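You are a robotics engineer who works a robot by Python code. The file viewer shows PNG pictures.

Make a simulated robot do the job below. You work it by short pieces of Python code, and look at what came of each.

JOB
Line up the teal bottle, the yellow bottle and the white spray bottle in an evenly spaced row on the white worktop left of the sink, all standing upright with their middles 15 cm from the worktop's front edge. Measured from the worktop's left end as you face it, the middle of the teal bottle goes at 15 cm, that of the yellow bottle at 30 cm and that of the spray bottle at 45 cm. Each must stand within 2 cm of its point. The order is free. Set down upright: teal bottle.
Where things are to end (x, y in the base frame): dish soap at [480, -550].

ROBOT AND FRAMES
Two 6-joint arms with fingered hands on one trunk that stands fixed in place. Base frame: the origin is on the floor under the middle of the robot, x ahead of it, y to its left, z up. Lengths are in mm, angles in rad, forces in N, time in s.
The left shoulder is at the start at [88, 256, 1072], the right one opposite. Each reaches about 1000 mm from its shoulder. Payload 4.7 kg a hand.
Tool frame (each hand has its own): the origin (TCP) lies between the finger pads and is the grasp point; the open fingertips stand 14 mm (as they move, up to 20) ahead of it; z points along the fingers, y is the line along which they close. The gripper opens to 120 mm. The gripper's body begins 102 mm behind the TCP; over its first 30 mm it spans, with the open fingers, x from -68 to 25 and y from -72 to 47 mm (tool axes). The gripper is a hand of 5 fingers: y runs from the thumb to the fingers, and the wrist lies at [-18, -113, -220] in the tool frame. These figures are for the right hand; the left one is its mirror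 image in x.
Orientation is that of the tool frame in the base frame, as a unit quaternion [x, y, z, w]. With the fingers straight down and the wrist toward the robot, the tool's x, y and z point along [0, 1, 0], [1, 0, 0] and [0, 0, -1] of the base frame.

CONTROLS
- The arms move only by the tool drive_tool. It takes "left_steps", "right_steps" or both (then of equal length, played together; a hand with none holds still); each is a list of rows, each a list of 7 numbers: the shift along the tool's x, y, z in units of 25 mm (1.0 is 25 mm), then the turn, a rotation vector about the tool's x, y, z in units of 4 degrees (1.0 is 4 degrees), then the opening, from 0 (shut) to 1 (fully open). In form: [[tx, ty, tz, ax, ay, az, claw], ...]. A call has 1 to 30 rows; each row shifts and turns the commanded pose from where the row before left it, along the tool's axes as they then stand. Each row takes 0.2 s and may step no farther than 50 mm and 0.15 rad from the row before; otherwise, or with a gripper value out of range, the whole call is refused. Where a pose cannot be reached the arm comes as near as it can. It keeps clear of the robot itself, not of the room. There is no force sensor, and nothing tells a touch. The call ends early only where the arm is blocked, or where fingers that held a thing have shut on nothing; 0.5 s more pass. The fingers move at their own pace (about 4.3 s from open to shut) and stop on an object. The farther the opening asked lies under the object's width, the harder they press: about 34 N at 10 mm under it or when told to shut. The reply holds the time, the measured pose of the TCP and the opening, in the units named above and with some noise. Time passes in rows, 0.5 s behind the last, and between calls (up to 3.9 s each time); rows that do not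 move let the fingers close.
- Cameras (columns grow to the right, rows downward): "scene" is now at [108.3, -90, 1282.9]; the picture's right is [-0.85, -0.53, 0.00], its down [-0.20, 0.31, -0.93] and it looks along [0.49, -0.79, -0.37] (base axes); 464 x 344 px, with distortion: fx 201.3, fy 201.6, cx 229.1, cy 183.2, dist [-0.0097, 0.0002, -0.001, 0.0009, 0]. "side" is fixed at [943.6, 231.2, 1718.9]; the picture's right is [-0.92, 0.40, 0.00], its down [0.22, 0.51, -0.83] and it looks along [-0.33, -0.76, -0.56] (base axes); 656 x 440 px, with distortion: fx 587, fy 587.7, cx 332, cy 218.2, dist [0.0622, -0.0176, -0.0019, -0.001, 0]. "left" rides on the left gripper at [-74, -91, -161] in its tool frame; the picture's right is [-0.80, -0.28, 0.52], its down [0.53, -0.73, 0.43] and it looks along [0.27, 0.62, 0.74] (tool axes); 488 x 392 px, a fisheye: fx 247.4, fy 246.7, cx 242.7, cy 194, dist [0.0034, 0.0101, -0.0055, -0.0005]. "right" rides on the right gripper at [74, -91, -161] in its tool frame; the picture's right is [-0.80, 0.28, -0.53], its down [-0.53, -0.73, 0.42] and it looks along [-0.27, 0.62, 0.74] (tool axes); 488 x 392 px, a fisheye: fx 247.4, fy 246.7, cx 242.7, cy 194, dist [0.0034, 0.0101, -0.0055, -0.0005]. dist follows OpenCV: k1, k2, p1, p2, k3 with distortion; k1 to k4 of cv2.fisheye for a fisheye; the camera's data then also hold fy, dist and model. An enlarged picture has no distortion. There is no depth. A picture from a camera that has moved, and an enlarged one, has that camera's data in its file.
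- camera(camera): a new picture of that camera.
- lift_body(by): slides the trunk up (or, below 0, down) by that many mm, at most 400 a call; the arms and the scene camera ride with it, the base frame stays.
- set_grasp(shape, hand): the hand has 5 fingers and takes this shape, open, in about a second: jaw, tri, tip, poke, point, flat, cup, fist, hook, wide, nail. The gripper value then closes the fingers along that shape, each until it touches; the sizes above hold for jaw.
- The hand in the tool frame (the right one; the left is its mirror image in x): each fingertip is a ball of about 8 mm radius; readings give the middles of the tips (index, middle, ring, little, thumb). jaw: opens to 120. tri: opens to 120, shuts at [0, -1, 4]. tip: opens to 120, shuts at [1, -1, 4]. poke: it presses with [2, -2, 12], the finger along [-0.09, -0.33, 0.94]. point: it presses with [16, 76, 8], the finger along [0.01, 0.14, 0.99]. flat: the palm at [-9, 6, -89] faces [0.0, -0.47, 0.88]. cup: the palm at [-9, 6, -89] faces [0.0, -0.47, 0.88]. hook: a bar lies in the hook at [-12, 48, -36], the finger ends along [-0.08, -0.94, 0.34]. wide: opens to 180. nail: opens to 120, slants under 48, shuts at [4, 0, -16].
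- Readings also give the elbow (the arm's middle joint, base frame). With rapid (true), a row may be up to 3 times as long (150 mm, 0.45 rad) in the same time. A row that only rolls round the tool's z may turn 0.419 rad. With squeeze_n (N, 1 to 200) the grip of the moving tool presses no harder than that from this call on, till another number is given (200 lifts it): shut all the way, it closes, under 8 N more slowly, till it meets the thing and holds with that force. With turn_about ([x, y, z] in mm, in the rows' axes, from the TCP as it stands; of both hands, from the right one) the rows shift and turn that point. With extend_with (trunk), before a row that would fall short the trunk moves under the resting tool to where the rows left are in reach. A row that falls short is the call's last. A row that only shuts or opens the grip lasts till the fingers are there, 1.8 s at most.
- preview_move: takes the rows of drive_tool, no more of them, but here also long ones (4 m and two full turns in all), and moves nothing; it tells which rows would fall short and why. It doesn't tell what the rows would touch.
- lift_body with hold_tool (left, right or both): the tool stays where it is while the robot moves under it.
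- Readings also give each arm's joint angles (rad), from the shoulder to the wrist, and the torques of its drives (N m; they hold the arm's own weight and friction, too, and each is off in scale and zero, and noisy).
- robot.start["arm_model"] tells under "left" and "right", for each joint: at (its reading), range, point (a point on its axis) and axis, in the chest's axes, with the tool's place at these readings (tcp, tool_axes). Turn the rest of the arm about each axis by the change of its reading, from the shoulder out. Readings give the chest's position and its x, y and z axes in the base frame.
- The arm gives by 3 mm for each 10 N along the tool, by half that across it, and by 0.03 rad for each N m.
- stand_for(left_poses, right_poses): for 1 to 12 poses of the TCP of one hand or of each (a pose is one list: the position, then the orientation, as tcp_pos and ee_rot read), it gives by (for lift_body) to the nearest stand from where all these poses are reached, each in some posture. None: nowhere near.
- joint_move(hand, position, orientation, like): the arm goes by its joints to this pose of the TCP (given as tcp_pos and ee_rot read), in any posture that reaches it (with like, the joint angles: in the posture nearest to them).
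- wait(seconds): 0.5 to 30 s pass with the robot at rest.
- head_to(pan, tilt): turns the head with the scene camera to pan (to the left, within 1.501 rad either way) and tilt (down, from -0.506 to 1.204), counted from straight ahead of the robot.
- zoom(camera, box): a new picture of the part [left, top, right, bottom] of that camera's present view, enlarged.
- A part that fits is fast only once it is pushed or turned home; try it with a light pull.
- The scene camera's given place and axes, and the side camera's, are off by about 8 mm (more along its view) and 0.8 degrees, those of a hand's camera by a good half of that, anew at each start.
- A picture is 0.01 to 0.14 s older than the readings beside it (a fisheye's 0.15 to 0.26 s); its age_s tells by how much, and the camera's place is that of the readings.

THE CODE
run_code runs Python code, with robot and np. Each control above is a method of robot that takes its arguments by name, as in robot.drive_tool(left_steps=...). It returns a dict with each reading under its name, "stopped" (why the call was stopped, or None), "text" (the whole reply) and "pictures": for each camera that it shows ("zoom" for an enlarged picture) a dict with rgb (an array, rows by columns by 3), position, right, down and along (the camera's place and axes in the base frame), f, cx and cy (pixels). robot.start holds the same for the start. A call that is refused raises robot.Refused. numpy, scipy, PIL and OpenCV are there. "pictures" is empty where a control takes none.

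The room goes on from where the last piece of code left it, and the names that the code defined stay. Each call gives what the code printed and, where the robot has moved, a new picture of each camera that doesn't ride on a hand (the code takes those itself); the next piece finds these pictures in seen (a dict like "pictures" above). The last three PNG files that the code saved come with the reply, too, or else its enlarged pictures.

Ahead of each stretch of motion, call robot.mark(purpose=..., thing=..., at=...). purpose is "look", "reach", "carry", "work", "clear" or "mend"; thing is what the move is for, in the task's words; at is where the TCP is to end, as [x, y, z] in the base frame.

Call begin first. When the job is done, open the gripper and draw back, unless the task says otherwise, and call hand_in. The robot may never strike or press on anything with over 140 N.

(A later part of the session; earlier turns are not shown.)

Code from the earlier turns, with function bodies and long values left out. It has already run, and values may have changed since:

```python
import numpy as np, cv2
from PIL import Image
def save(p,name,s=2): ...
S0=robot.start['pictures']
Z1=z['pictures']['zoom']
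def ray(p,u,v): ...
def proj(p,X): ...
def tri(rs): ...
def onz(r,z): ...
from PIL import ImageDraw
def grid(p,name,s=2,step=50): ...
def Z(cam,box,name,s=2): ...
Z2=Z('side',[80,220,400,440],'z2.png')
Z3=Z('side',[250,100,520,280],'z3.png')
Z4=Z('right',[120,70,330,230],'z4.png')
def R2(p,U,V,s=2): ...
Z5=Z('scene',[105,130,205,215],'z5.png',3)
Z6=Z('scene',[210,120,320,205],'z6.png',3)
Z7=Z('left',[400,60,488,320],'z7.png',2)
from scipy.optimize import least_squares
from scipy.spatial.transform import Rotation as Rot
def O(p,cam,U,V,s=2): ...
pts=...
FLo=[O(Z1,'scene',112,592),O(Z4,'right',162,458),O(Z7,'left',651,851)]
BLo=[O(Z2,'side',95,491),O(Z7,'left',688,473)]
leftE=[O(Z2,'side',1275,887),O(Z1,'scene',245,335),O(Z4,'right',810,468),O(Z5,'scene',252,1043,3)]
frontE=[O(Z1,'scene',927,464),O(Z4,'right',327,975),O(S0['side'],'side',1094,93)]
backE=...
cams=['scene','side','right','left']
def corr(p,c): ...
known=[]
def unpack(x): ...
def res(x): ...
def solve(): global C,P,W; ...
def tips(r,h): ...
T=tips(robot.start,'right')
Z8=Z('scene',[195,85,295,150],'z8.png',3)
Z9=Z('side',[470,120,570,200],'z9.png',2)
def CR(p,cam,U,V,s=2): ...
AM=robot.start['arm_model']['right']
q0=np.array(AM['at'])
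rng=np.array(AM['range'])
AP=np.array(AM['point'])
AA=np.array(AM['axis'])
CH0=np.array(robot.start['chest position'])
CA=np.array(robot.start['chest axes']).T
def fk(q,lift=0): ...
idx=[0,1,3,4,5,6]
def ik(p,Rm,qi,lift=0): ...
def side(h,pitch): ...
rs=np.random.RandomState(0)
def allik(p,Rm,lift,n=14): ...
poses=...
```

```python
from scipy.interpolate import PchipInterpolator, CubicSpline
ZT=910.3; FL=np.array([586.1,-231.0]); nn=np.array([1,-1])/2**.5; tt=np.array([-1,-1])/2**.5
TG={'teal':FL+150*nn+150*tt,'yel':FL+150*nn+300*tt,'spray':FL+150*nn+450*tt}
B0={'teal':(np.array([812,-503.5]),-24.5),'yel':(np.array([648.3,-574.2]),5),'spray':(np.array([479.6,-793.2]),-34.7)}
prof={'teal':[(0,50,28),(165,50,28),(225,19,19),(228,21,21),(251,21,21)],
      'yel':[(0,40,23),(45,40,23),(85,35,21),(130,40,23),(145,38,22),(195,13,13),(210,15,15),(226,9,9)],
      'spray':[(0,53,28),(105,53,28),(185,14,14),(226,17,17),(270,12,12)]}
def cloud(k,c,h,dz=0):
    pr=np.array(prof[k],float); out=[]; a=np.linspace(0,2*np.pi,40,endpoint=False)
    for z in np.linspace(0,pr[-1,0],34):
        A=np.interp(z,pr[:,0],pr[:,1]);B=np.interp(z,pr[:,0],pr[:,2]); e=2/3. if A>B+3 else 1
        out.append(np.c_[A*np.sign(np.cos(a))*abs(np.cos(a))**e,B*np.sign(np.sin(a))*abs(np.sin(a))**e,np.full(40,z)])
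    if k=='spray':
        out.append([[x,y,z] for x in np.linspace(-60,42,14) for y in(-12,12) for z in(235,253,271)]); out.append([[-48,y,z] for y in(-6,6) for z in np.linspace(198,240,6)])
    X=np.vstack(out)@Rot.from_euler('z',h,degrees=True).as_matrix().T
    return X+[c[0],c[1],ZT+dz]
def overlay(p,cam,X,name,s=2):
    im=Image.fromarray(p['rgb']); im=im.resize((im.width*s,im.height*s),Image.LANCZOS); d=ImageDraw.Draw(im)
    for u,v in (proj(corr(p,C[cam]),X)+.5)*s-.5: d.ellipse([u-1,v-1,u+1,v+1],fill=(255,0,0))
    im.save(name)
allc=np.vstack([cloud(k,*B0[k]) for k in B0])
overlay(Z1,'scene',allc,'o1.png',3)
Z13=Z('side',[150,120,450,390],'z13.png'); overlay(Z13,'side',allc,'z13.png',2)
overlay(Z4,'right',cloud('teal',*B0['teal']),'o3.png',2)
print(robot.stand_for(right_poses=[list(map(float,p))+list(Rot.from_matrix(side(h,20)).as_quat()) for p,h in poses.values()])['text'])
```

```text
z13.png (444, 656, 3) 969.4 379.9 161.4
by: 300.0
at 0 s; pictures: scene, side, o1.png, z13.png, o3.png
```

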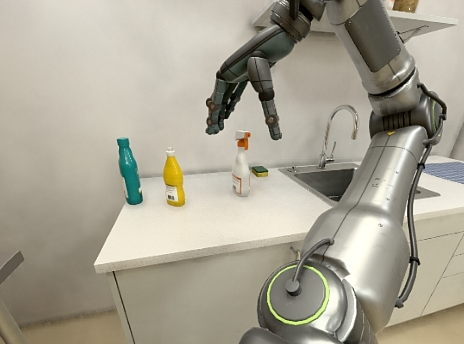

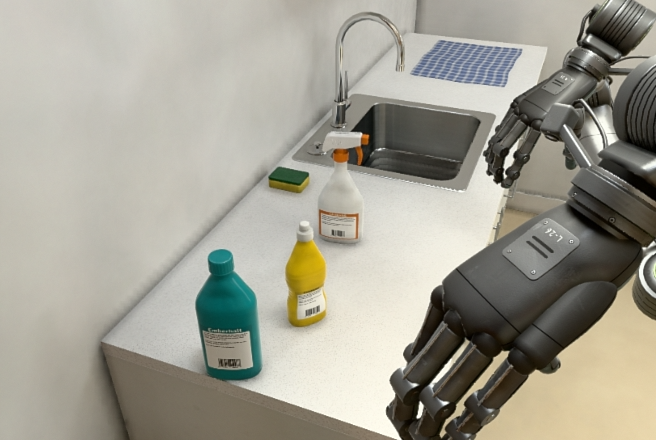

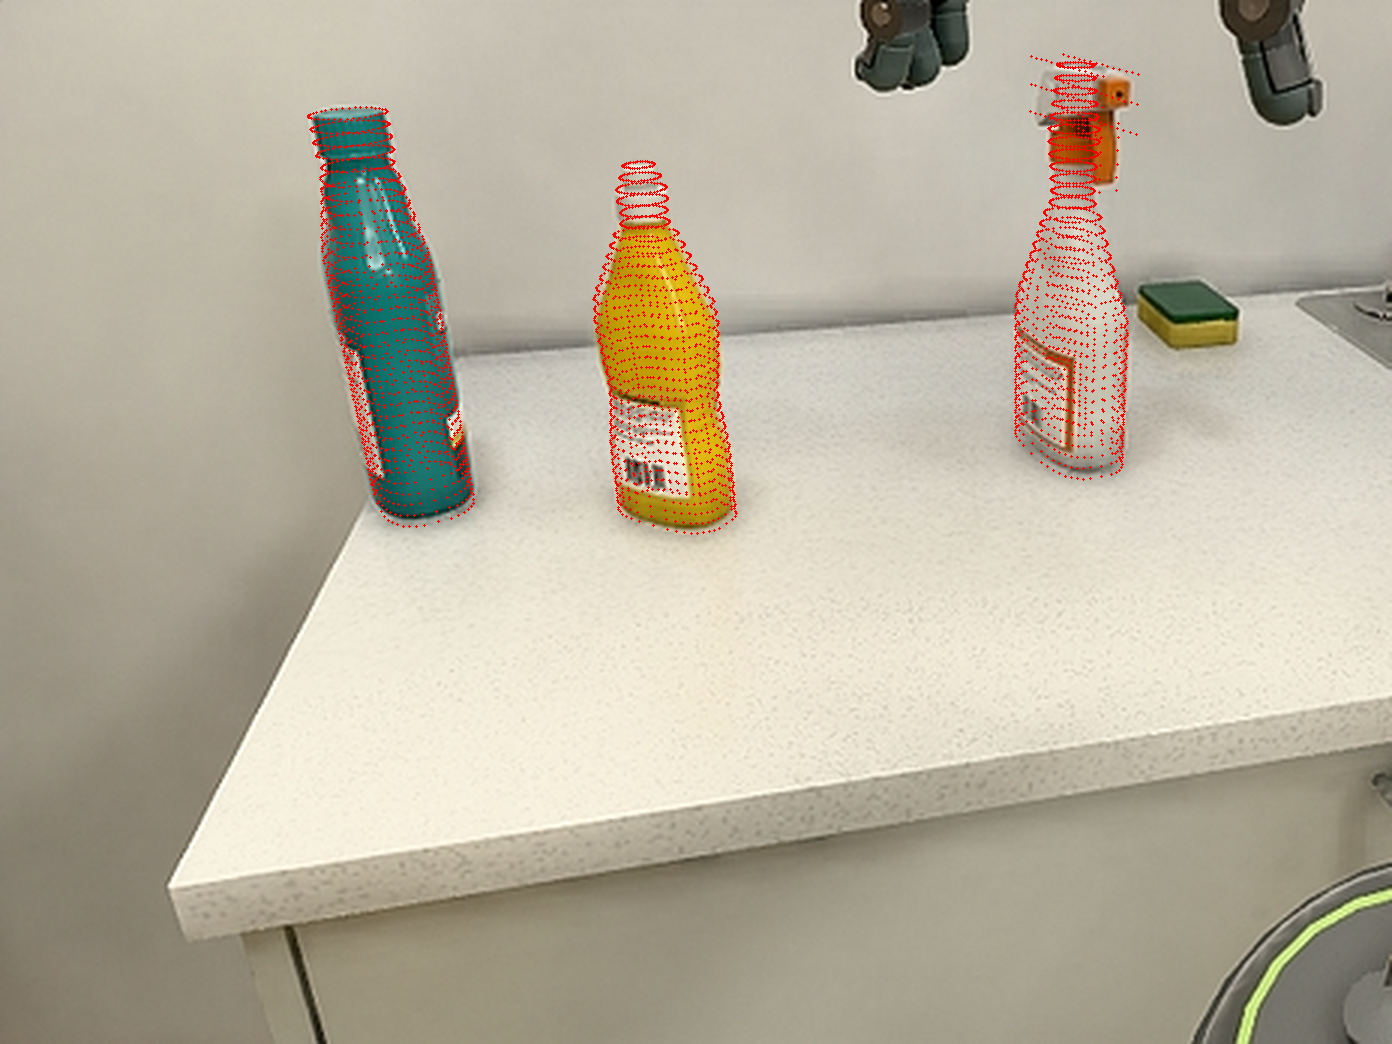

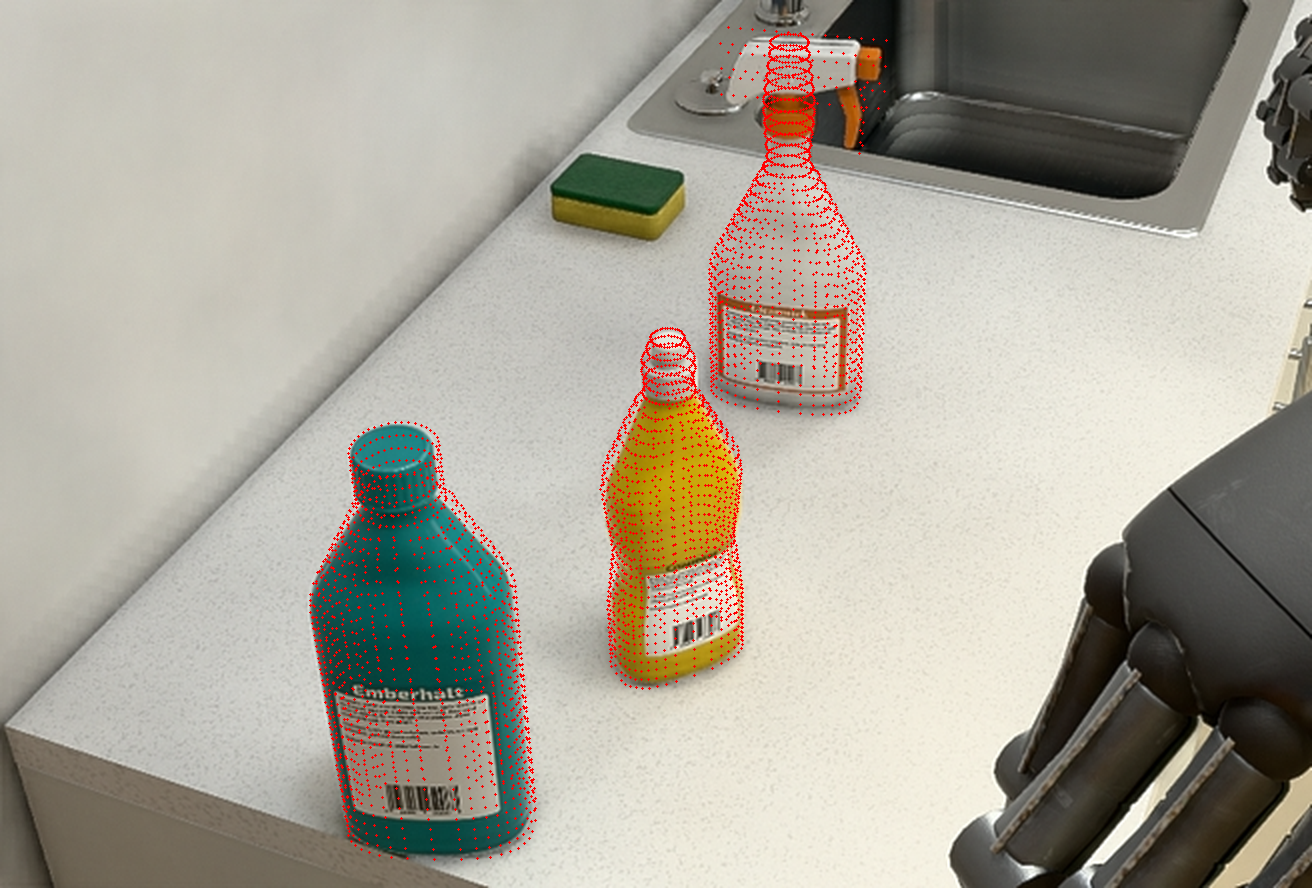

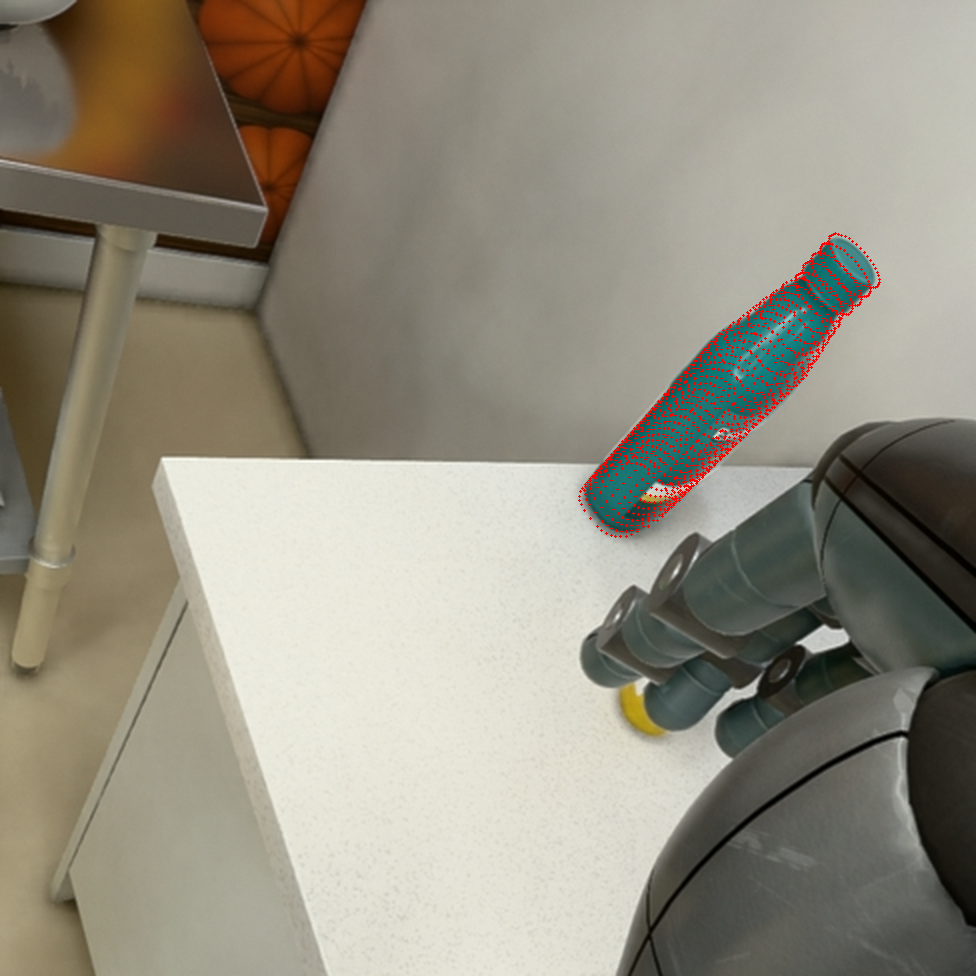

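```python
from scipy.spatial import cKDTree
Rs=Rot.from_quat(robot.start['right_ee_rot']).as_matrix(); ps=np.array(robot.start['right_tcp_pos'])
for nm,a,b in(('iPIP',CR(Z8,'scene',243,368,3),CR(Z9,'side',716,436)),('iDIP',CR(Z8,'scene',202,587,3),CR(Z9,'side',615,619)),('mPIP',CR(Z8,'scene',197,318,3),CR(Z9,'side',489,362))):
    X,e=tri([a,b]); print(nm,((X-ps)@Rs).round(),e)
def seg(a,b,r1,r2,n=5): return [(*(np.array(a)+(np.array(b)-np.array(a))*s),r1+(r2-r1)*s) for s in np.linspace(0,1,n)]
def hand(w):
    d=(120-w)/2; S=[]
    for tip,pip,mcp in(((7,68,4),(11,61,-42),(15,36,-80)),((-13,68,5),(-10,72,-45),(-7,40,-82)),((-33,69,0),(-32,68,-46),(-28,36,-84)),((-51,67,-22),(-55,54,-58),(-50,28,-88))):
        tip=np.array(tip)-[0,d,0]; pip=np.array(pip)-[0,d*.4,0]
        S+=seg(tip,pip,10,12)+seg(pip,mcp,12,13)
    S+=seg((0,-69+d,2),(2,-55+d*.5,-62),11,15)+seg((2,-55+d*.5,-62),(3,-42,-115),16,22)
    for x in(8,-18,-44): S+=seg((x,28,-95),(x*.6-8,-55,-160),18,26,7)
    S+=seg((-18,-65,-160),(-18,-113,-220),46,50,4)+seg((-18,-113,-220),(-18,-135,-250),55,55,2)
    S+=[(74,-91,-161,22),(80,-103,-176,28)]+seg((80,-103,-176),(10,-85,-185),12,12)
    return np.array(S)
def path(wps,vmax=38,wmax=0.12,ease=(3,4),n=None):
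    """wps rows: x,y,z,heading,pitch,width -> smooth samples"""
    wps=np.array(wps,float)
    dl=[max(np.linalg.norm(b[:3]-a[:3])/vmax,Rot.from_matrix(side(*a[3:5]).T@side(*b[3:5])).magnitude()/wmax,1e-3) for a,b in zip(wps,wps[1:])]
    s=np.r_[0,np.cumsum(dl)]; f=PchipInterpolator(s,wps)
    if n is None: n=int(np.ceil(s[-1]+sum(ease)/2))
    v=np.minimum(1,np.minimum((np.arange(n)+1)/(ease[0]+1),(n-np.arange(n))/(ease[1]+1)))
    return f(np.cumsum(v)/v.sum()*s[-1])
def check(P_,q,lift,obst,show=False):
    trees={k:cKDTree(cloud(k,*v)) for k,v in obst.items()}; mn={}; qs=[]; me=0
    for w in P_:
        Rm=side(w[3],w[4]); q,e=ik(w[:3],Rm,q,lift); me=max(me,e); qs.append(q); J=fk(q,lift)[2]
        H=hand(w[5]); X=np.c_[H[:,:3]@Rm.T+w[:3],H[:,3]]
        X=np.vstack([X,seg(J[5],J[3],50,70,8),seg(J[3],J[1],70,70,6)])
        c={k:(t.query(X[:,:3])[0]-X[:,3]).min() for k,t in trees.items()}
        d=(X[:,:2]-FL)@nn; s_=(X[:,:2]-FL)@tt
        c['top']=(np.sqrt(np.maximum(-d,0)**2+np.maximum(-s_,0)**2+np.maximum(X[:,2]-ZT,0)**2)-X[:,3]).min()
        for k in c: mn[k]=round(min(mn.get(k,1e9),c[k]))
        if show: print(w.round(),q.round(2),round(e,1),J[3].round(),{k:round(v) for k,v in c.items()})
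    qs=np.array(qs); print('n',len(P_),'err',round(me,1),mn,'qmin',qs.min(0).round(2),'qmax',qs.max(0).round(2),'dq',abs(np.diff(qs,axis=0)).max().round(2)); return q
def wp(c,h,z,back=0,w=100,pitch=20,left=0):
    a=np.radians(h); return [c[0]-back*np.cos(a)-left*np.sin(a),c[1]-back*np.sin(a)+left*np.cos(a),z,h,pitch,w]
for L in(300,350):
    st=[*ps[:2],ps[2]+L,90,90,120]
    p1=path([st,wp(*B0['spray'],1090,165,105,26),wp(*B0['spray'],1003,95)])
    q=check(p1,q0,L,B0,True)
```

```text
9, 'yel': 452, 'spray': 381, 'top': 480}
[ 286. -477. 1470.   51.   76.  119.] [ 1.18  1.99  0.    2.24  2.02 -2.01  1.57] 51.5 [  57. -652. 1524.] {'teal': 532, 'yel': 438, 'spray': 356, 'top': 480}
[ 287. -491. 1450.   41.   72.  119.] [ 1.14  2.01  0.    2.32  1.99 -2.01  1.78] 65.0 [  50. -650. 1527.] {'teal': 527, 'yel': 425, 'spray': 333, 'top': 480}
[ 289. -505. 1429.   32.   68.  118.] [ 1.1   2.03  0.    2.42  1.95 -2.01  2.02] 76.0 [  46. -648. 1531.] {'teal': 524, 'yel': 415, 'spray': 312, 'top': 479}
[ 291. -519. 1408.   23.   64.  118.] [ 1.04  2.04  0.    2.51  1.91 -2.01  2.25] 83.7 [  45. -646. 1534.] {'teal': 523, 'yel': 406, 'spray': 291, 'top': 474}
[ 293. -533. 1387.   15.   61.  117.] [ 0.93  2.04  0.    2.51  1.84 -2.01  2.39] 91.4 [  48. -644. 1538.] {'teal': 522, 'yel': 398, 'spray': 270, 'top': 450}
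[ 295. -547. 1364.    7.   57.  116.] [ 0.81  2.04  0.    2.51  1.76 -2.01  2.53] 100.1 [  56. -644. 1540.] {'teal': 522, 'yel': 391, 'spray': 251, 'top': 426}
[ 298. -561. 1341.    0.   54.  116.] [ 0.66  2.03  0.    2.51  1.66 -2.01  2.68] 107.9 [  68. -646. 1537.] {'teal': 513, 'yel': 385, 'spray': 231, 'top': 402}
[ 301. -575. 1318.   -6.   51.  115.] [ 0.51  2.    0.    2.51  1.54 -2.01  2.82] 113.3 [  82. -650. 1528.] {'teal': 495, 'yel': 371, 'spray': 212, 'top': 377}
[ 304. -589. 1294.  -12.   48.  114.] [ 0.33  1.98  0.    2.51  1.4  -2.    2.96] 114.9 [  93. -656. 1515.] {'teal': 479, 'yel': 349, 'spray': 194, 'top': 352}
[ 308. -603. 1270.  -17.   45.  113.] [ 0.19  1.91  0.    2.51  1.21 -2.01  3.  ] 113.9 [ 103. -666. 1488.] {'teal': 465, 'yel': 329, 'spray': 177, 'top': 326}
[ 312. -616. 1246.  -22.   42.  112.] [ 0.02  1.81  0.    2.51  0.96 -2.01  3.  ] 114.1 [ 103. -680. 1442.] {'teal': 451, 'yel': 310, 'spray': 160, 'top': 301}
[ 316. -630. 1221.  -26.   39.  111.] [-0.19  1.63  0.    2.51  0.55 -2.01  3.  ] 108.5 [  78. -693. 1362.] {'teal': 437, 'yel': 294, 'spray': 146, 'top': 274}
[ 321. -644. 1195.  -29.   36.  110.] [-0.34  1.46  0.    2.51  0.2  -2.01  3.  ] 91.0 [  36. -690. 1292.] {'teal': 425, 'yel': 279, 'spray': 134, 'top': 247}
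[ 326. -658. 1170.  -31.   34.  109.] [-0.4   1.36  0.    2.51  0.04 -2.01  3.  ] 67.6 [  10. -681. 1253.] {'teal': 416, 'yel': 265, 'spray': 125, 'top': 219}
[ 332. -671. 1144.  -33.   31.  107.] [-0.43  1.28  0.    2.51 -0.06 -2.01  3.  ] 42.4 [  -8. -673. 1228.] {'teal': 409, 'yel': 251, 'spray': 117, 'top': 191}
[ 337. -685. 1118.  -34.   29.  106.] [-0.44  1.23  0.    2.5  -0.12 -2.01  3.  ] 20.4 [ -19. -665. 1208.] {'teal': 404, 'yel': 240, 'spray': 111, 'top': 163}
[ 344. -699. 1091.  -35.   26.  105.] [-0.45  1.17  0.    2.44 -0.18 -1.94  3.  ] 11.1 [ -29. -655. 1188.] {'teal': 400, 'yel': 232, 'spray': 111, 'top': 135}
[ 356. -712. 1063.  -35.   24.  104.] [-0.46  1.11  0.    2.34 -0.26 -1.81  3.  ] 3.2 [ -41. -642. 1165.] {'teal': 394, 'yel': 221, 'spray': 103, 'top': 105}
[ 373. -723. 1040.  -35.   22.  102.] [-0.42  1.02  0.    2.25 -0.33 -1.72  2.97] 0.0 [ -41. -626. 1133.] {'teal': 383, 'yel': 208, 'spray': 79, 'top': 80}
[ 388. -731. 1021.  -35.   21.  101.] [-0.38  0.96  0.    2.17 -0.39 -1.65  2.94] 0.0 [ -35. -610. 1106.] {'teal': 375, 'yel': 200, 'spray': 62, 'top': 61}
[ 397. -736. 1009.  -35.   20.  100.] [-0.36  0.92  0.    2.11 -0.43 -1.6   2.93] 0.0 [ -31. -601. 1090.] {'teal': 369, 'yel': 196, 'spray': 52, 'top': 49}
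[ 401. -739. 1003.  -35.   20.  100.] [-0.35  0.9   0.    2.09 -0.45 -1.58  2.93] 0.0 [ -28. -596. 1083.] {'teal': 367, 'yel': 194, 'spray': 47, 'top': 42}
n 26 err 114.9 {'teal': 367, 'yel': 194, 'spray': 47, 'top': 42} qmin [-0.46  0.9   0.    2.09 -0.45 -2.01  0.92] qmax [ 1.29  2.04  0.    2.51  2.15 -1.58  3.  ] dq 0.41
[ 284. -431. 1578.   87.   89.  120.] [ 1.29  1.92  0.    2.09  2.15 -1.95  0.92] 1.1 [  80. -658. 1565.] {'teal': 594, 'yel': 527, 'spray': 456, 'top': 523}
[ 284. -438. 1567.   81.   87.  120.] [ 1.28  1.92  0.    2.11  2.12 -1.97  1.03] 10.3 [  80. -658. 1565.] {'teal': 587, 'yel': 516, 'spray': 456, 'top': 523}
[ 285. -449. 1550.   73.   84.  120.] [ 1.26  1.92  0.    2.15  2.09 -2.    1.19] 24.0 [  81. -658. 1565.] {'teal': 576, 'yel': 501, 'spray': 442, 'top': 522}
[ 285. -463. 1528.   62.   80.  120.] [ 1.22  1.95  0.    2.21  2.06 -2.01  1.39] 41.7 [  71. -656. 1568.] {'teal': 563, 'yel': 482, 'spray': 412, 'top': 522}
[ 286. -477. 1505.   51.   76.  119.] [ 1.18  1.97  0.    2.28  2.02 -2.01  1.61] 58.1 [  63. -654. 1571.] {'teal': 553, 'yel': 464, 'spray': 384, 'top': 521}
[ 287. -491. 1481.   41.   72.  119.] [ 1.13  1.99  0.    2.38  1.99 -2.01  1.85] 72.0 [  59. -652. 1574.] {'teal': 545, 'yel': 448, 'spray': 357, 'top': 520}
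[ 289. -505. 1457.   32.   68.  118.] [ 1.09  2.    0.    2.49  1.95 -2.01  2.1 ] 82.4 [  57. -651. 1576.] {'teal': 539, 'yel': 435, 'spray': 333, 'top': 520}
[ 291. -519. 1433.   23.   64.  118.] [ 0.98  2.01  0.    2.51  1.89 -2.01  2.26] 91.3 [  58. -649. 1580.] {'teal': 535, 'yel': 423, 'spray': 310, 'top': 499}
[ 293. -533. 1409.   15.   61.  117.] [ 0.86  2.01  0.    2.51  1.81 -2.01  2.41] 101.8 [  64. -649. 1580.] {'teal': 532, 'yel': 412, 'spray': 286, 'top': 472}
[ 295. -547. 1384.    7.   57.  116.] [ 0.72  1.99  0.    2.51  1.7  -2.01  2.55] 111.7 [  75. -651. 1577.] {'teal': 529, 'yel': 403, 'spray': 264, 'top': 446}
[ 298. -561. 1358.    0.   54.  116.] [ 0.56  1.97  0.    2.51  1.58 -2.01  2.7 ] 119.1 [  87. -655. 1567.] {'teal': 519, 'yel': 394, 'spray': 243, 'top': 419}
[ 301. -575. 1333.   -6.   51.  115.] [ 0.34  1.98  0.    2.51  1.43 -1.95  2.85] 122.4 [  93. -655. 1566.] {'teal': 500, 'yel': 378, 'spray': 221, 'top': 392}
[ 304. -589. 1307.  -12.   48.  114.] [ 0.13  1.97  0.    2.51  1.25 -1.89  3.  ] 120.3 [ 100. -658. 1558.] {'teal': 483, 'yel': 355, 'spray': 201, 'top': 364}
[ 308. -603. 1281.  -17.   45.  113.] [ 0.03  1.8   0.    2.51  1.01 -2.01  3.  ] 115.4 [ 104. -682. 1486.] {'teal': 468, 'yel': 333, 'spray': 182, 'top': 337}
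[ 312. -616. 1254.  -22.   42.  112.] [-0.16  1.65  0.    2.51  0.67 -2.01  3.  ] 106.8 [  84. -692. 1420.] {'teal': 454, 'yel': 313, 'spray': 164, 'top': 309}
[ 316. -630. 1228.  -26.   39.  111.] [-0.31  1.49  0.    2.51  0.33 -2.01  3.  ] 89.5 [  45. -692. 1352.] {'teal': 439, 'yel': 296, 'spray': 148, 'top': 282}
[ 321. -644. 1201.  -29.   36.  110.] [-0.39  1.37  0.    2.51  0.13 -2.01  3.  ] 65.4 [  14. -683. 1309.] {'teal': 427, 'yel': 281, 'spray': 134, 'top': 252}
[ 326. -658. 1174.  -31.   34.  109.] [-0.43  1.29  0.    2.51  0.01 -2.01  3.  ] 38.5 [  -7. -673. 1279.] {'teal': 417, 'yel': 267, 'spray': 125, 'top': 223}
[ 332. -671. 1146.  -33.   31.  107.] [-0.45  1.22  0.    2.51 -0.07 -2.    3.  ] 11.5 [ -24. -663. 1256.] {'teal': 409, 'yel': 252, 'spray': 117, 'top': 194}
[ 337. -685. 1119.  -34.   29.  106.] [-0.48  1.15  0.    2.45 -0.16 -1.91  3.  ] 0.7 [ -42. -651. 1235.] {'teal': 404, 'yel': 240, 'spray': 111, 'top': 164}
[ 344. -699. 1091.  -35.   26.  105.] [-0.48  1.04  0.    2.36 -0.28 -1.8   2.96] 0.0 [ -56. -628. 1196.] {'teal': 400, 'yel': 232, 'spray': 111, 'top': 135}
[ 356. -712. 1063.  -35.   24.  104.] [-0.45  0.94  0.    2.25 -0.39 -1.69  2.93] 0.0 [ -60. -605. 1160.] {'teal': 394, 'yel': 221, 'spray': 103, 'top': 105}
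[ 373. -723. 1039.  -35.   22.  102.] [-0.41  0.87  0.    2.14 -0.46 -1.59  2.92] 0.0 [ -53. -586. 1131.] {'teal': 383, 'yel': 208, 'spray': 79, 'top': 80}
[ 388. -731. 1021.  -35.   21.  101.] [-0.37  0.82  0.    2.06 -0.51 -1.52  2.92] 0.0 [ -44. -573. 1112.] {'teal': 375, 'yel': 200, 'spray': 62, 'top': 61}
[ 397. -736. 1009.  -35.   20.  100.] [-0.35  0.79  0.    2.   -0.54 -1.48  2.92] 0.0 [ -37. -565. 1101.] {'teal': 369, 'yel': 196, 'spray': 52, 'top': 49}
[ 401. -739. 1003.  -35.   20.  100.] [-0.34  0.78  0.    1.97 -0.55 -1.46  2.93] 0.0 [ -33. -561. 1095.] {'teal': 367, 'yel': 194, 'spray': 47, 'top': 42}
n 26 err 122.4 {'teal': 367, 'yel': 194, 'spray': 47, 'top': 42} qmin [-0.48  0.78  0.    1.97 -0.55 -2.01  0.92] qmax [ 1.29  2.01  0.    2.51  2.15 -1.46  3.  ] dq 0.35
at 0 s; pictures: none, as the robot has not moved
```

```python
def jopt(qa,qb,lift,N=24,marg=0.1):
    def Q(x):
        q=np.zeros((N+1,7)); q[0]=qa;q[-1]=qb;q[1:-1,idx]=x.reshape(N-1,6); return q
    def f(x):
        q=Q(x); F=[fk(a,lift) for a in q]; p=np.array([a[0] for a in F]); Rm=np.array([a[1] for a in F]).reshape(-1,9)
        return np.r_[np.diff(p,axis=0).ravel(),200*np.diff(Rm,axis=0).ravel(),120*np.diff(q,axis=0).ravel(),3*np.diff(p,2,axis=0).ravel(),400*np.diff(q,2,axis=0).ravel()]
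    lo=np.tile(rng[idx,0]+marg,N-1); hi=np.tile(np.maximum(rng[idx,1]-marg,qb[idx]+.005),N-1)
    x0=np.clip(np.linspace(qa,qb,N+1)[1:-1][:,idx].ravel(),lo+1e-3,hi-1e-3)
    return Q(least_squares(f,x0,bounds=(lo,hi),max_nfev=15).x)
GZ={'spray':995,'yel':1010,'teal':1040}
HP={'spray':-34.7,'yel':-20,'teal':-30}
qg=np.array([-0.35,0.9,0,2.09,-0.45,-1.58,2.93])
for L in(300,350):
    print('LIFT',L)
    b=dict(B0); q=qg
    q=check(path([wp(*B0['spray'],1003,95),wp(*B0['spray'],995)],20),q,L,b)
    b.pop('spray'); q=check(path([wp(*B0['spray'],1020,w=56),wp(TG['spray'],HP['spray'],1020,w=56),wp(TG['spray'],HP['spray'],995,w=56)],25),q,L,b)
    b['spray']=(TG['spray'],HP['spray'])
    q=check(path([wp(*b['spray'],995,w=90),wp(*b['spray'],997,78,w=90),[375,-545,1003,-22,20,90],[490,-545,1008,-3,20,90],wp(*B0['yel'],1010,72,w=90),wp(*B0['yel'],1010,0,w=90)],25),q,L,b,L==350)
    b.pop('yel'); q=check(path([wp(*B0['yel'],1035,w=44),wp(TG['yel'],HP['yel'],1035,w=44),wp(TG['yel'],HP['yel'],1010,w=44)],25),q,L,b)
    b['yel']=(TG['yel'],HP['yel'])
    q=check(path([wp(*b['yel'],1010,w=80),wp(*b['yel'],1012,66,w=80),[470,-455,1020,-22,20,90],[600,-435,1035,-24,20,95],wp(*B0['teal'],1040,85,w=95),wp(*B0['teal'],1040,0,w=95)],25),q,L,b,L==350)
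    b.pop('teal'); q=check(path([wp(*B0['teal'],1065,w=56),wp(TG['teal'],HP['teal'],1065,w=56),wp(TG['teal'],HP['teal'],1040,w=56)],25),q,L,b)
    b['teal']=(TG['teal'],HP['teal'])
    q=check(path([wp(*b['teal'],1040,w=95),wp(*b['teal'],1050,140,w=110)],25),q,L,b)
```

```text
2.2  -0.46 -1.4   2.89] dq 0.09
[ 365. -652.  995.  -35.   20.   90.] [-0.4   0.54  0.    2.15 -0.76 -1.49  2.78] 0.0 [ -71. -479. 1043.] {'teal': 371, 'yel': 206, 'spray': 10, 'top': 34}
[ 349. -646.  995.  -35.   20.   90.] [-0.44  0.52  0.    2.18 -0.78 -1.49  2.78] 0.0 [ -87. -471. 1045.] {'teal': 385, 'yel': 221, 'spray': 9, 'top': 35}
[ 329. -636.  996.  -35.   20.   90.] [-0.48  0.49  0.    2.22 -0.81 -1.48  2.78] 0.0 [-107. -458. 1047.] {'teal': 401, 'yel': 239, 'spray': 11, 'top': 35}
[ 313. -621.  996.  -35.   20.   90.] [-0.52  0.45  0.    2.25 -0.85 -1.46  2.77] 0.0 [-123. -438. 1045.] {'teal': 414, 'yel': 255, 'spray': 24, 'top': 36}
[ 311. -606.  997.  -35.   20.   90.] [-0.53  0.39  0.    2.28 -0.88 -1.44  2.73] 0.0 [-127. -416. 1036.] {'teal': 414, 'yel': 258, 'spray': 30, 'top': 37}
[ 322. -584.  999.  -32.   20.   90.] [-0.52  0.33  0.    2.29 -0.92 -1.39  2.67] 0.0 [-123. -390. 1025.] {'teal': 402, 'yel': 250, 'spray': 17, 'top': 38}
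[ 342. -562. 1001.  -28.   20.   90.] [-0.5   0.27  0.    2.31 -0.93 -1.31  2.6 ] 0.0 [-117. -369. 1015.] {'teal': 383, 'yel': 237, 'spray': 5, 'top': 40}
[ 364. -547. 1002.  -24.   20.   90.] [-0.48  0.26  0.    2.3  -0.91 -1.25  2.55] 0.0 [-108. -365. 1010.] {'teal': 364, 'yel': 223, 'spray': 5, 'top': 42}
[ 385. -545. 1004.  -20.   20.   90.] [-0.46  0.29  0.    2.29 -0.86 -1.21  2.53] 0.0 [ -99. -380. 1010.] {'teal': 346, 'yel': 207, 'spray': 9, 'top': 43}
[ 409. -545. 1005.  -16.   20.   90.] [-0.43  0.35  0.    2.27 -0.79 -1.17  2.52] 0.0 [ -88. -402. 1013.] {'teal': 326, 'yel': 189, 'spray': 5, 'top': 44}
[ 434. -545. 1006.  -11.   20.   90.] [-0.4   0.4   0.    2.24 -0.73 -1.13  2.51] 0.0 [ -75. -425. 1017.] {'teal': 305, 'yel': 170, 'spray': 8, 'top': 45}
[ 460. -545. 1007.   -7.   20.   90.] [-0.37  0.45  0.    2.21 -0.66 -1.08  2.5 ] 0.0 [ -60. -446. 1021.] {'teal': 283, 'yel': 143, 'spray': 20, 'top': 46}
[ 485. -545. 1008.   -4.   20.   90.] [-0.33  0.49  0.    2.17 -0.61 -1.04  2.49] 0.0 [ -43. -463. 1024.] {'teal': 262, 'yel': 115, 'spray': 33, 'top': 47}
[ 508. -549. 1009.   -1.   20.   90.] [-0.29  0.53  0.    2.13 -0.56 -1.    2.48] 0.0 [ -26. -479. 1029.] {'teal': 241, 'yel': 90, 'spray': 37, 'top': 48}
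[ 530. -561. 1009.    2.   20.   90.] [-0.26  0.59  0.    2.07 -0.5  -0.94  2.49] 0.0 [ -10. -502. 1040.] {'teal': 222, 'yel': 69, 'spray': 36, 'top': 49}
[ 553. -574. 1010.    4.   20.   90.] [-0.22  0.64  0.    2.01 -0.45 -0.89  2.5 ] 0.0 [   8. -520. 1049.] {'teal': 202, 'yel': 54, 'spray': 38, 'top': 49}
[ 575. -580. 1010.    5.   20.   90.] [-0.17  0.65  0.    1.95 -0.42 -0.86  2.49] 0.0 [  28. -525. 1050.] {'teal': 181, 'yel': 41, 'spray': 49, 'top': 49}
[ 599. -580. 1010.    5.   20.   90.] [-0.12  0.64  0.    1.9  -0.41 -0.86  2.45] 0.0 [  52. -520. 1044.] {'teal': 158, 'yel': 29, 'spray': 66, 'top': 49}
[ 619. -579. 1010.    5.   20.   90.] [-0.07  0.62  0.    1.86 -0.4  -0.86  2.43] 0.0 [  71. -514. 1040.] {'teal': 139, 'yel': 21, 'spray': 79, 'top': 49}
[ 633. -577. 1010.    5.   20.   90.] [-0.04  0.61  0.    1.83 -0.4  -0.85  2.41] 0.0 [  86. -510. 1037.] {'teal': 124, 'yel': 19, 'spray': 78, 'top': 49}
[ 643. -575. 1010.    5.   20.   90.] [-0.01  0.6   0.    1.81 -0.4  -0.85  2.4 ] 0.0 [  96. -506. 1035.] {'teal': 114, 'yel': 18, 'spray': 78, 'top': 49}
[ 648. -574. 1010.    5.   20.   90.] [-0.    0.59  0.    1.8  -0.4  -0.85  2.39] 0.0 [ 101. -504. 1034.] {'teal': 108, 'yel': 18, 'spray': 79, 'top': 49}
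n 22 err 0.0 {'teal': 108, 'yel': 18, 'spray': 5, 'top': 34} qmin [-0.53  0.26  0.    1.8  -0.93 -1.49  2.39] qmax [-0.    0.65  0.    2.31 -0.4  -0.85  2.78] dq 0.07
n 12 err 0.0 {'teal': 121, 'spray': 41, 'top': 49} qmin [-0.22  0.32  0.    1.89 -0.81 -1.36  2.38] qmax [-0.01  0.61  0.    2.22 -0.38 -0.95  2.46] dq 0.09
[ 470. -548. 1010.  -20.   20.   80.] [-0.24  0.31  0.    2.18 -0.82 -1.28  2.46] 0.0 [  -7. -396.  988.] {'teal': 263, 'spray': 30, 'yel': 13, 'top': 49}
[ 453. -545. 1010.  -20.   20.   80.] [-0.29  0.3   0.    2.21 -0.83 -1.28  2.46] 0.0 [ -26. -391.  990.] {'teal': 281, 'spray': 23, 'yel': 13, 'top': 50}
[ 432. -539. 1011.  -20.   20.   80.] [-0.34  0.28  0.    2.25 -0.84 -1.26  2.46] 0.0 [ -48. -380.  992.] {'teal': 301, 'spray': 20, 'yel': 20, 'top': 50}
[ 418. -528. 1012.  -20.   20.   80.] [-0.37  0.24  0.    2.28 -0.87 -1.24  2.44] 0.0 [ -61. -362.  991.] {'teal': 315, 'spray': 29, 'yel': 33, 'top': 51}
[ 423. -512. 1013.  -20.   20.   81.] [-0.35  0.17  0.    2.29 -0.91 -1.22  2.4 ] 0.0 [ -54. -333.  983.] {'teal': 311, 'spray': 46, 'yel': 23, 'top': 53}
[ 437. -487. 1016.  -21.   20.   85.] [-0.31  0.07  0.    2.28 -0.97 -1.2   2.33] 0.0 [ -33. -291.  973.] {'teal': 299, 'spray': 73, 'yel': 9, 'top': 55}
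[ 456. -464. 1018.  -22.   20.   88.] [-0.26 -0.02  0.    2.26 -1.04 -1.18  2.29] 0.0 [  -8. -254.  967.] {'teal': 284, 'spray': 99, 'yel': 3, 'top': 57}
[ 475. -453. 1021.  -22.   20.   90.] [-0.21 -0.06  0.    2.23 -1.08 -1.19  2.27] 0.0 [  15. -240.  965.] {'teal': 269, 'spray': 116, 'yel': 7, 'top': 60}
[ 497. -447. 1024.  -23.   20.   92.] [-0.15 -0.07  0.    2.19 -1.1  -1.21  2.27] 0.0 [  40. -237.  962.] {'teal': 250, 'spray': 130, 'yel': 16, 'top': 63}
[ 521. -442. 1027.  -23.   20.   93.] [-0.08 -0.07  0.    2.14 -1.12 -1.24  2.27] 0.0 [  67. -237.  961.] {'teal': 229, 'spray': 147, 'yel': 23, 'top': 66}
[ 547. -438. 1030.  -23.   20.   94.] [-0.02 -0.06  0.    2.08 -1.13 -1.27  2.28] 0.0 [  95. -240.  962.] {'teal': 206, 'spray': 164, 'yel': 30, 'top': 70}
[ 574. -436. 1033.  -24.   20.   95.] [ 0.05 -0.05  0.    2.02 -1.13 -1.3   2.29] 0.0 [ 123. -246.  964.] {'teal': 183, 'spray': 182, 'yel': 40, 'top': 72}
[ 599. -435. 1035.  -24.   20.   95.] [ 0.11 -0.03  0.    1.96 -1.13 -1.33  2.31] 0.0 [ 148. -252.  967.] {'teal': 161, 'spray': 197, 'yel': 50, 'top': 74}
[ 624. -437. 1036.  -24.   20.   95.] [ 0.16 -0.    0.    1.9  -1.12 -1.35  2.33] 0.0 [ 172. -261.  972.] {'teal': 140, 'spray': 212, 'yel': 62, 'top': 76}
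[ 648. -441. 1038.  -24.   20.   95.] [ 0.22  0.03  0.    1.83 -1.1  -1.36  2.36] 0.0 [ 196. -272.  978.] {'teal': 118, 'spray': 225, 'yel': 75, 'top': 77}
[ 673. -448. 1039.  -24.   20.   95.] [ 0.27  0.06  0.    1.76 -1.08 -1.37  2.39] 0.0 [ 218. -284.  986.] {'teal': 95, 'spray': 238, 'yel': 90, 'top': 78}
[ 697. -455. 1039.  -24.   20.   95.] [ 0.32  0.09  0.    1.68 -1.05 -1.37  2.42] 0.0 [ 240. -295.  995.] {'teal': 73, 'spray': 251, 'yel': 106, 'top': 79}
[ 721. -464. 1040.  -24.   20.   95.] [ 0.37  0.12  0.    1.6  -1.03 -1.37  2.45] 0.0 [ 262. -305. 1005.] {'teal': 52, 'spray': 248, 'yel': 120, 'top': 79}
[ 744. -472. 1040.  -24.   20.   95.] [ 0.42  0.15  0.    1.52 -1.01 -1.36  2.48] 0.0 [ 282. -313. 1016.] {'teal': 33, 'spray': 237, 'yel': 133, 'top': 79}
[ 767. -481. 1040.  -24.   20.   95.] [ 0.47  0.18  0.    1.43 -0.99 -1.34  2.52] 0.0 [ 302. -321. 1029.] {'teal': 21, 'spray': 226, 'yel': 147, 'top': 79}
[ 785. -490. 1040.  -24.   20.   95.] [ 0.51  0.2   0.    1.35 -0.98 -1.32  2.55] 0.0 [ 317. -327. 1040.] {'teal': 17, 'spray': 219, 'yel': 144, 'top': 79}
[ 799. -496. 1040.  -24.   20.   95.] [ 0.54  0.21  0.    1.3  -0.97 -1.3   2.58] 0.0 [ 329. -332. 1049.] {'teal': 17, 'spray': 214, 'yel': 137, 'top': 79}
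[ 808. -501. 1040.  -24.   20.   95.] [ 0.56  0.22  0.    1.25 -0.96 -1.29  2.59] 0.0 [ 337. -334. 1055.] {'teal': 14, 'spray': 212, 'yel': 133, 'top': 79}
[ 812. -504. 1040.  -24.   20.   95.] [ 0.57  0.23  0.    1.23 -0.96 -1.29  2.6 ] 0.0 [ 341. -335. 1058.] {'teal': 13, 'spray': 211, 'yel': 132, 'top': 79}
n 24 err 0.0 {'teal': 13, 'spray': 20, 'yel': 3, 'top': 49} qmin [-0.37 -0.07  0.    1.23 -1.13 -1.37  2.27] qmax [ 0.57  0.31  0.    2.29 -0.82 -1.18  2.6 ] dq 0.1
n 14 err 0.0 {'spray': 195, 'yel': 51, 'top': 79} qmin [ 0.13 -0.04  0.    1.34 -1.2  -1.47  2.27] qmax [ 0.56  0.23  0.    2.   -0.94 -1.34  2.53] dq 0.12
n 10 err 12.5 {'spray': 184, 'yel': 44, 'teal': 14, 'top': 80} qmin [-0.17 -0.4   0.    1.96 -1.42 -1.41  2.24] qmax [ 0.12 -0.05  0.    2.22 -1.21 -1.12  2.33] dq 0.07
at 0 s; pictures: none, as the robot has not moved
```

```python
L=350
pre=wp(*B0['spray'],1003,92,w=100)
qb,e=ik(np.array(pre[:3]),side(*pre[3:5]),qg,L)
import time;t0=time.time()
Q1=jopt(q0,qb,L,N=24,marg=0.12);print(time.time()-t0)
tr=cKDTree(allc); pp=None
for q in Q1:
    p,Rm,J=fk(q,L); H=hand(110); X=H[:,:3]@Rm.T+p
    print(p.round(),Rm[:,2].round(2),q.round(2),J[3].round(),round((tr.query(X)[0]-H[:,3]).min()),round((X[:,2]-H[:,3]).min()-ZT), '' if pp is None else (round(np.linalg.norm(p-pp[0])),round(Rot.from_matrix(pp[1].T@Rm).magnitude(),2)))
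    pp=(p,Rm)
```

```text
3.7677223682403564
[ 280. -424. 1586.] [ 0. -0. -1.] [ 1.13  2.12  0.    2.07  2.22 -1.74  0.73] [   8. -635. 1594.] 498 661 
[ 303. -433. 1565.] [-0.   -0.02 -1.  ] [ 1.08  2.09  0.    2.12  2.12 -1.74  0.84] [  22. -639. 1592.] 469 640 (33, 0.12)
[ 325. -443. 1544.] [-0.   -0.04 -1.  ] [ 1.03  2.06  0.    2.17  2.02 -1.75  0.95] [  37. -643. 1589.] 441 620 (33, 0.11)
[ 347. -453. 1522.] [ 0.01 -0.05 -1.  ] [ 0.97  2.03  0.    2.21  1.92 -1.75  1.06] [  51. -646. 1585.] 414 598 (32, 0.11)
[ 368. -465. 1500.] [ 0.02 -0.06 -1.  ] [ 0.9   2.    0.    2.26  1.81 -1.76  1.17] [  65. -650. 1578.] 386 574 (32, 0.1)
[ 387. -476. 1477.] [ 0.04 -0.07 -1.  ] [ 0.83  1.97  0.    2.29  1.71 -1.77  1.28] [  79. -655. 1570.] 359 549 (32, 0.1)
[ 405. -489. 1453.] [ 0.06 -0.08 -0.99] [ 0.75  1.93  0.    2.32  1.6  -1.78  1.38] [  91. -659. 1560.] 331 524 (32, 0.1)
[ 422. -503. 1429.] [ 0.09 -0.09 -0.99] [ 0.67  1.9   0.    2.35  1.49 -1.79  1.49] [ 102. -664. 1547.] 303 497 (32, 0.1)
[ 437. -517. 1404.] [ 0.12 -0.1  -0.99] [ 0.58  1.86  0.    2.37  1.38 -1.8   1.59] [ 112. -668. 1532.] 274 471 (32, 0.1)
[ 450. -532. 1378.] [ 0.16 -0.1  -0.98] [ 0.5   1.82  0.    2.38  1.27 -1.81  1.69] [ 119. -673. 1514.] 245 444 (32, 0.1)
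[ 461. -547. 1353.] [ 0.2  -0.11 -0.97] [ 0.41  1.78  0.    2.39  1.15 -1.82  1.79] [ 124. -678. 1494.] 216 416 (32, 0.1)
[ 470. -563. 1327.] [ 0.24 -0.12 -0.96] [ 0.33  1.74  0.    2.39  1.04 -1.83  1.88] [ 126. -683. 1472.] 185 389 (32, 0.1)
[ 476. -578. 1301.] [ 0.29 -0.13 -0.95] [ 0.24  1.69  0.    2.39  0.92 -1.83  1.97] [ 126. -687. 1448.] 155 362 (31, 0.1)
[ 480. -594. 1275.] [ 0.35 -0.15 -0.93] [ 0.16  1.63  0.    2.39  0.79 -1.83  2.05] [ 121. -690. 1422.] 125 335 (31, 0.1)
[ 481. -609. 1249.] [ 0.41 -0.17 -0.9 ] [ 0.08  1.58  0.    2.39  0.66 -1.83  2.13] [ 114. -692. 1394.] 95 309 (30, 0.1)
[ 480. -624. 1223.] [ 0.47 -0.19 -0.87] [-0.    1.51  0.    2.38  0.53 -1.82  2.21] [ 102. -692. 1364.] 65 283 (30, 0.11)
[ 477. -639. 1198.] [ 0.52 -0.21 -0.83] [-0.07  1.44  0.    2.37  0.4  -1.81  2.28] [  88. -690. 1333.] 39 259 (29, 0.11)
[ 472. -653. 1173.] [ 0.58 -0.23 -0.78] [-0.14  1.37  0.    2.35  0.27 -1.78  2.35] [  71. -685. 1301.] 22 235 (29, 0.11)
[ 465. -667. 1149.] [ 0.63 -0.26 -0.73] [-0.19  1.29  0.    2.32  0.14 -1.75  2.42] [  52. -676. 1268.] 11 212 (29, 0.11)
[ 457. -681. 1124.] [ 0.68 -0.29 -0.67] [-0.24  1.2   0.    2.28  0.02 -1.71  2.49] [  33. -664. 1235.] 2 190 (29, 0.11)
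[ 447. -695. 1100.] [ 0.72 -0.33 -0.61] [-0.28  1.11  0.    2.24 -0.1  -1.66  2.57] [  15. -648. 1203.] 1 163 (29, 0.11)
[ 437. -707. 1076.] [ 0.75 -0.38 -0.55] [-0.3   1.03  0.    2.18 -0.22 -1.61  2.64] [  -2. -629. 1173.] 18 132 (29, 0.11)
[ 427. -719. 1052.] [ 0.77 -0.43 -0.48] [-0.32  0.94  0.    2.12 -0.33 -1.56  2.73] [ -15. -608. 1144.] 32 102 (29, 0.11)
[ 415. -730. 1027.] [ 0.77 -0.48 -0.41] [-0.33  0.86  0.    2.05 -0.44 -1.51  2.82] [ -25. -585. 1118.] 36 72 (29, 0.11)
[ 404. -741. 1003.] [ 0.77 -0.53 -0.34] [-0.33  0.78  0.    1.97 -0.55 -1.46  2.93] [ -31. -562. 1095.] 49 42 (29, 0.1)
at 0 s; pictures: none, as the robot has not moved
```

```python
from scipy.sparse import lil_matrix
def jopt2(Qi,lift,obst,W,clr,marg=0.12,wc=3.0,it=25):
    N=len(Qi)-1; trees=[cKDTree(cloud(k,*v)) for k,v in obst.items()]; Hs=[hand(w) for w in W]; clr=np.broadcast_to(np.array(clr,float),(N+1,len(trees)))
    def Q(x):
        q=Qi.copy();q[1:-1,idx]=x.reshape(N-1,6); return q
    def f(x):
        q=Q(x); F=[fk(a,lift) for a in q]; p=np.array([a[0] for a in F]); Rm=np.array([a[1] for a in F])
        S=np.c_[p,200*Rm.reshape(-1,9),120*q]; c=[]
        for i in range(N+1):
            X=Hs[i][:,:3]@Rm[i].T+p[i]
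            c.append([wc*np.linalg.norm(np.maximum(0,clr[i,j]-(t.query(X,distance_upper_bound=130)[0]-Hs[i][:,3]))) for j,t in enumerate(trees)])
        d1=np.vstack([np.diff(S,axis=0),0*S[:1]]); d2=np.vstack([0*S[:1],3*np.diff(S,2,axis=0),0*S[:1]])
        return np.c_[d1,d2,c].ravel()
    m=38+len(trees); sp=lil_matrix(((N+1)*m,(N-1)*6),dtype=int)
    for i in range(1,N): sp[(i-1)*m:(i+2)*m,(i-1)*6:i*6]=1
    lo=np.tile(rng[idx,0]+marg,N-1); hi=np.tile(np.maximum(rng[idx,1]-marg,Qi[-1,idx]+.005),N-1)
    return Q(least_squares(f,np.clip(Qi[1:-1][:,idx].ravel(),lo+1e-3,hi-1e-3),bounds=(lo,hi),jac_sparsity=sp,max_nfev=it).x)
Q2=jopt2(Q1,L,B0,np.linspace(120,100,25),55,it=60)
pp=None
for q in Q2:
    p,Rm,J=fk(q,L); H=hand(105); X=H[:,:3]@Rm.T+p
    print(p.round(),Rm[:,2].round(2),q.round(2),round((tr.query(X)[0]-H[:,3]).min()),round((X[:,2]-H[:,3]).min()-ZT), '' if pp is None else (round(np.linalg.norm(p-pp[0])),round(Rot.from_matrix(pp[1].T@Rm).magnitude(),2)))
    pp=(p,Rm)
```

```text
[ 280. -424. 1586.] [ 0. -0. -1.] [ 1.13  2.12  0.    2.07  2.22 -1.74  0.73] 499 661 
[ 304. -430. 1563.] [-0.   -0.01 -1.  ] [ 1.08  2.08  0.    2.12  2.12 -1.74  0.85] 469 637 (35, 0.11)
[ 328. -438. 1538.] [-0.01 -0.02 -1.  ] [ 1.02  2.05  0.    2.18  2.02 -1.74  0.97] 439 613 (35, 0.11)
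[ 351. -447. 1513.] [-0.01 -0.02 -1.  ] [ 0.95  2.01  0.    2.23  1.92 -1.75  1.09] 408 588 (35, 0.11)
[ 372. -457. 1486.] [-0.   -0.03 -1.  ] [ 0.88  1.97  0.    2.27  1.82 -1.75  1.21] 377 561 (35, 0.1)
[ 391. -468. 1458.] [ 0.01 -0.03 -1.  ] [ 0.8   1.93  0.    2.31  1.72 -1.76  1.32] 346 533 (36, 0.1)
[ 408. -480. 1429.] [ 0.03 -0.02 -1.  ] [ 0.71  1.9   0.    2.33  1.62 -1.77  1.44] 315 504 (36, 0.1)
[ 424. -492. 1400.] [ 0.05 -0.02 -1.  ] [ 0.62  1.85  0.    2.36  1.51 -1.78  1.54] 282 474 (36, 0.1)
[ 437. -506. 1370.] [ 0.08 -0.02 -1.  ] [ 0.53  1.81  0.    2.37  1.4  -1.79  1.65] 250 443 (36, 0.1)
[ 449. -520. 1340.] [ 0.11 -0.02 -0.99] [ 0.44  1.76  0.    2.38  1.29 -1.8   1.75] 218 411 (35, 0.1)
[ 458. -535. 1309.] [ 0.15 -0.02 -0.99] [ 0.35  1.71  0.    2.39  1.18 -1.81  1.84] 186 380 (35, 0.1)
[ 464. -550. 1279.] [ 0.2  -0.02 -0.98] [ 0.27  1.66  0.    2.39  1.06 -1.82  1.93] 154 349 (35, 0.1)
[ 468. -565. 1248.] [ 0.25 -0.03 -0.97] [ 0.18  1.6   0.    2.39  0.94 -1.82  2.01] 125 318 (34, 0.1)
[ 469. -579. 1219.] [ 0.3  -0.04 -0.95] [ 0.1   1.54  0.    2.39  0.82 -1.83  2.09] 99 288 (33, 0.1)
[ 466. -592. 1190.] [ 0.36 -0.05 -0.93] [ 0.02  1.48  0.    2.39  0.69 -1.83  2.17] 81 259 (32, 0.11)
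[ 460. -604. 1163.] [ 0.42 -0.08 -0.9 ] [-0.05  1.41  0.    2.39  0.55 -1.82  2.24] 69 232 (30, 0.11)
[ 452. -616. 1138.] [ 0.48 -0.11 -0.87] [-0.13  1.34  0.    2.39  0.42 -1.82  2.31] 59 208 (29, 0.11)
[ 440. -627. 1116.] [ 0.54 -0.15 -0.83] [-0.2   1.26  0.    2.39  0.28 -1.8   2.38] 55 185 (27, 0.11)
[ 428. -638. 1096.] [ 0.6  -0.19 -0.78] [-0.26  1.18  0.    2.38  0.14 -1.78  2.44] 54 162 (26, 0.11)
[ 416. -652. 1079.] [ 0.65 -0.24 -0.72] [-0.32  1.11  0.    2.35  0.   -1.74  2.51] 53 142 (25, 0.11)
[ 407. -668. 1063.] [ 0.69 -0.3  -0.65] [-0.36  1.04  0.    2.31 -0.12 -1.69  2.58] 60 124 (24, 0.12)
[ 400. -685. 1049.] [ 0.73 -0.36 -0.58] [-0.38  0.97  0.    2.25 -0.24 -1.64  2.65] 58 104 (24, 0.12)
[ 396. -704. 1034.] [ 0.75 -0.42 -0.51] [-0.38  0.9   0.    2.17 -0.35 -1.58  2.73] 53 84 (24, 0.12)
[ 397. -722. 1019.] [ 0.77 -0.48 -0.43] [-0.37  0.84  0.    2.08 -0.45 -1.52  2.82] 49 64 (24, 0.11)
[ 404. -741. 1003.] [ 0.77 -0.53 -0.34] [-0.33  0.78  0.    1.97 -0.55 -1.46  2.93] 47 42 (25, 0.11)
at 0 s; pictures: none, as the robot has not moved
```

```python
def pose(r): return np.array(r['right_tcp_pos'],float),Rot.from_quat(r['right_ee_rot']).as_matrix()
def rows(p0,R0,ps_,Rs_,ws):
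    out=[]
    for p,Rm,w in zip(ps_,Rs_,ws):
        out.append([*map(float,R0.T@(p-p0)/25),*map(float,np.degrees(Rot.from_matrix(R0.T@Rm).as_rotvec())/4),float(np.clip(w/120,0,1))]); p0,R0=p,Rm
    return out
def rowsP(r,P_): return rows(*pose(r),[w[:3] for w in P_],[side(*w[3:5]) for w in P_],[w[5] for w in P_])
def fromQ(r,Q,W,lift,n,ease=(2,3)):
    f=CubicSpline(np.linspace(0,1,len(Q)),Q)
    v=np.minimum(1,np.minimum((np.arange(n)+1)/(ease[0]+1),(n-np.arange(n))/(ease[1]+1))); s=np.cumsum(v)/v.sum()
    p0,R0=pose(r); a,b,_=fk(Q[0],lift); dp=p0-a; dr=Rot.from_matrix(R0@b.T).as_rotvec()
    F=[fk(f(u),lift) for u in s]
    return rows(p0,R0,[x[0]+dp*(1-u) for x,u in zip(F,s)],[(Rot.from_rotvec(dr*(1-u))*Rot.from_matrix(x[1])).as_matrix() for x,u in zip(F,s)],np.interp(s,np.linspace(0,1,len(Q)),W))
def cur(r):
    p,Rm=pose(r); y=Rm[:,1]; return [*p,np.degrees(np.arctan2(y[0],-y[1])),np.degrees(np.arctan2(-Rm[2,2],Rm[2,0])),r['right_grip_width']]
def show(r):
    print('t',r['t'],'stopped',r['stopped'],'pose',np.round(cur(r),1),'roll',np.degrees(np.arcsin(pose(r)[1][2,1])).round(1))
    for k in('right_joint angles','right_joint torques','right_fingertips','right_elbow','chest position'): print(' ',k,r[k])
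robot.mark(purpose='reach',thing='white spray bottle',at=[480,-793,995])
r=robot.lift_body(by=350); show(r)
rw=fromQ(r,Q2,np.linspace(120,100,25),L,26)
print(robot.preview_move(right_steps=rw)['text'])
```

```text
t 5.0 stopped None pose [ 282.9 -426.4 1583.2   90.    89.9  119.3] roll -0.1
  right_joint angles [1.131, 2.121, 0.0, 2.066, 2.22, -1.74, 0.735]
  right_joint torques [1.37, 7.83, -0.53, -6.23, -1.08, 1.16, -0.01]
  right_fingertips [[6.9, 67.1, 4.6], [-13.0, 68.0, 4.7], [-32.8, 69.3, -0.1], [-51.0, 66.8, -22.2], [-0.4, -68.7, 2.8]]
  right_elbow [6.7, -635.5, 1593.3]
  chest position [3.2, -3.7, 1388.1]
right hand would fall short: row 16, 17, 18, 19, 20, 21, 22, 23, 24, 25, 26 (row 16: joint 6 at its end (1 is at the shoulder); short by 31.0 mm and 0.105 rad; another posture of the arm reaches the last pose; with extend_with the robot looks for a place from which the rows are in reach)
right fingertips at the last pose, as now bent (base frame): [[370.0, -801.0, 1010.0], [366.0, -798.0, 991.0], [356.0, -792.0, 974.0], [335.0, -775.0, 965.0], [446.0, -686.0, 1004.0]]
at 5 s; pictures: scene, side
```

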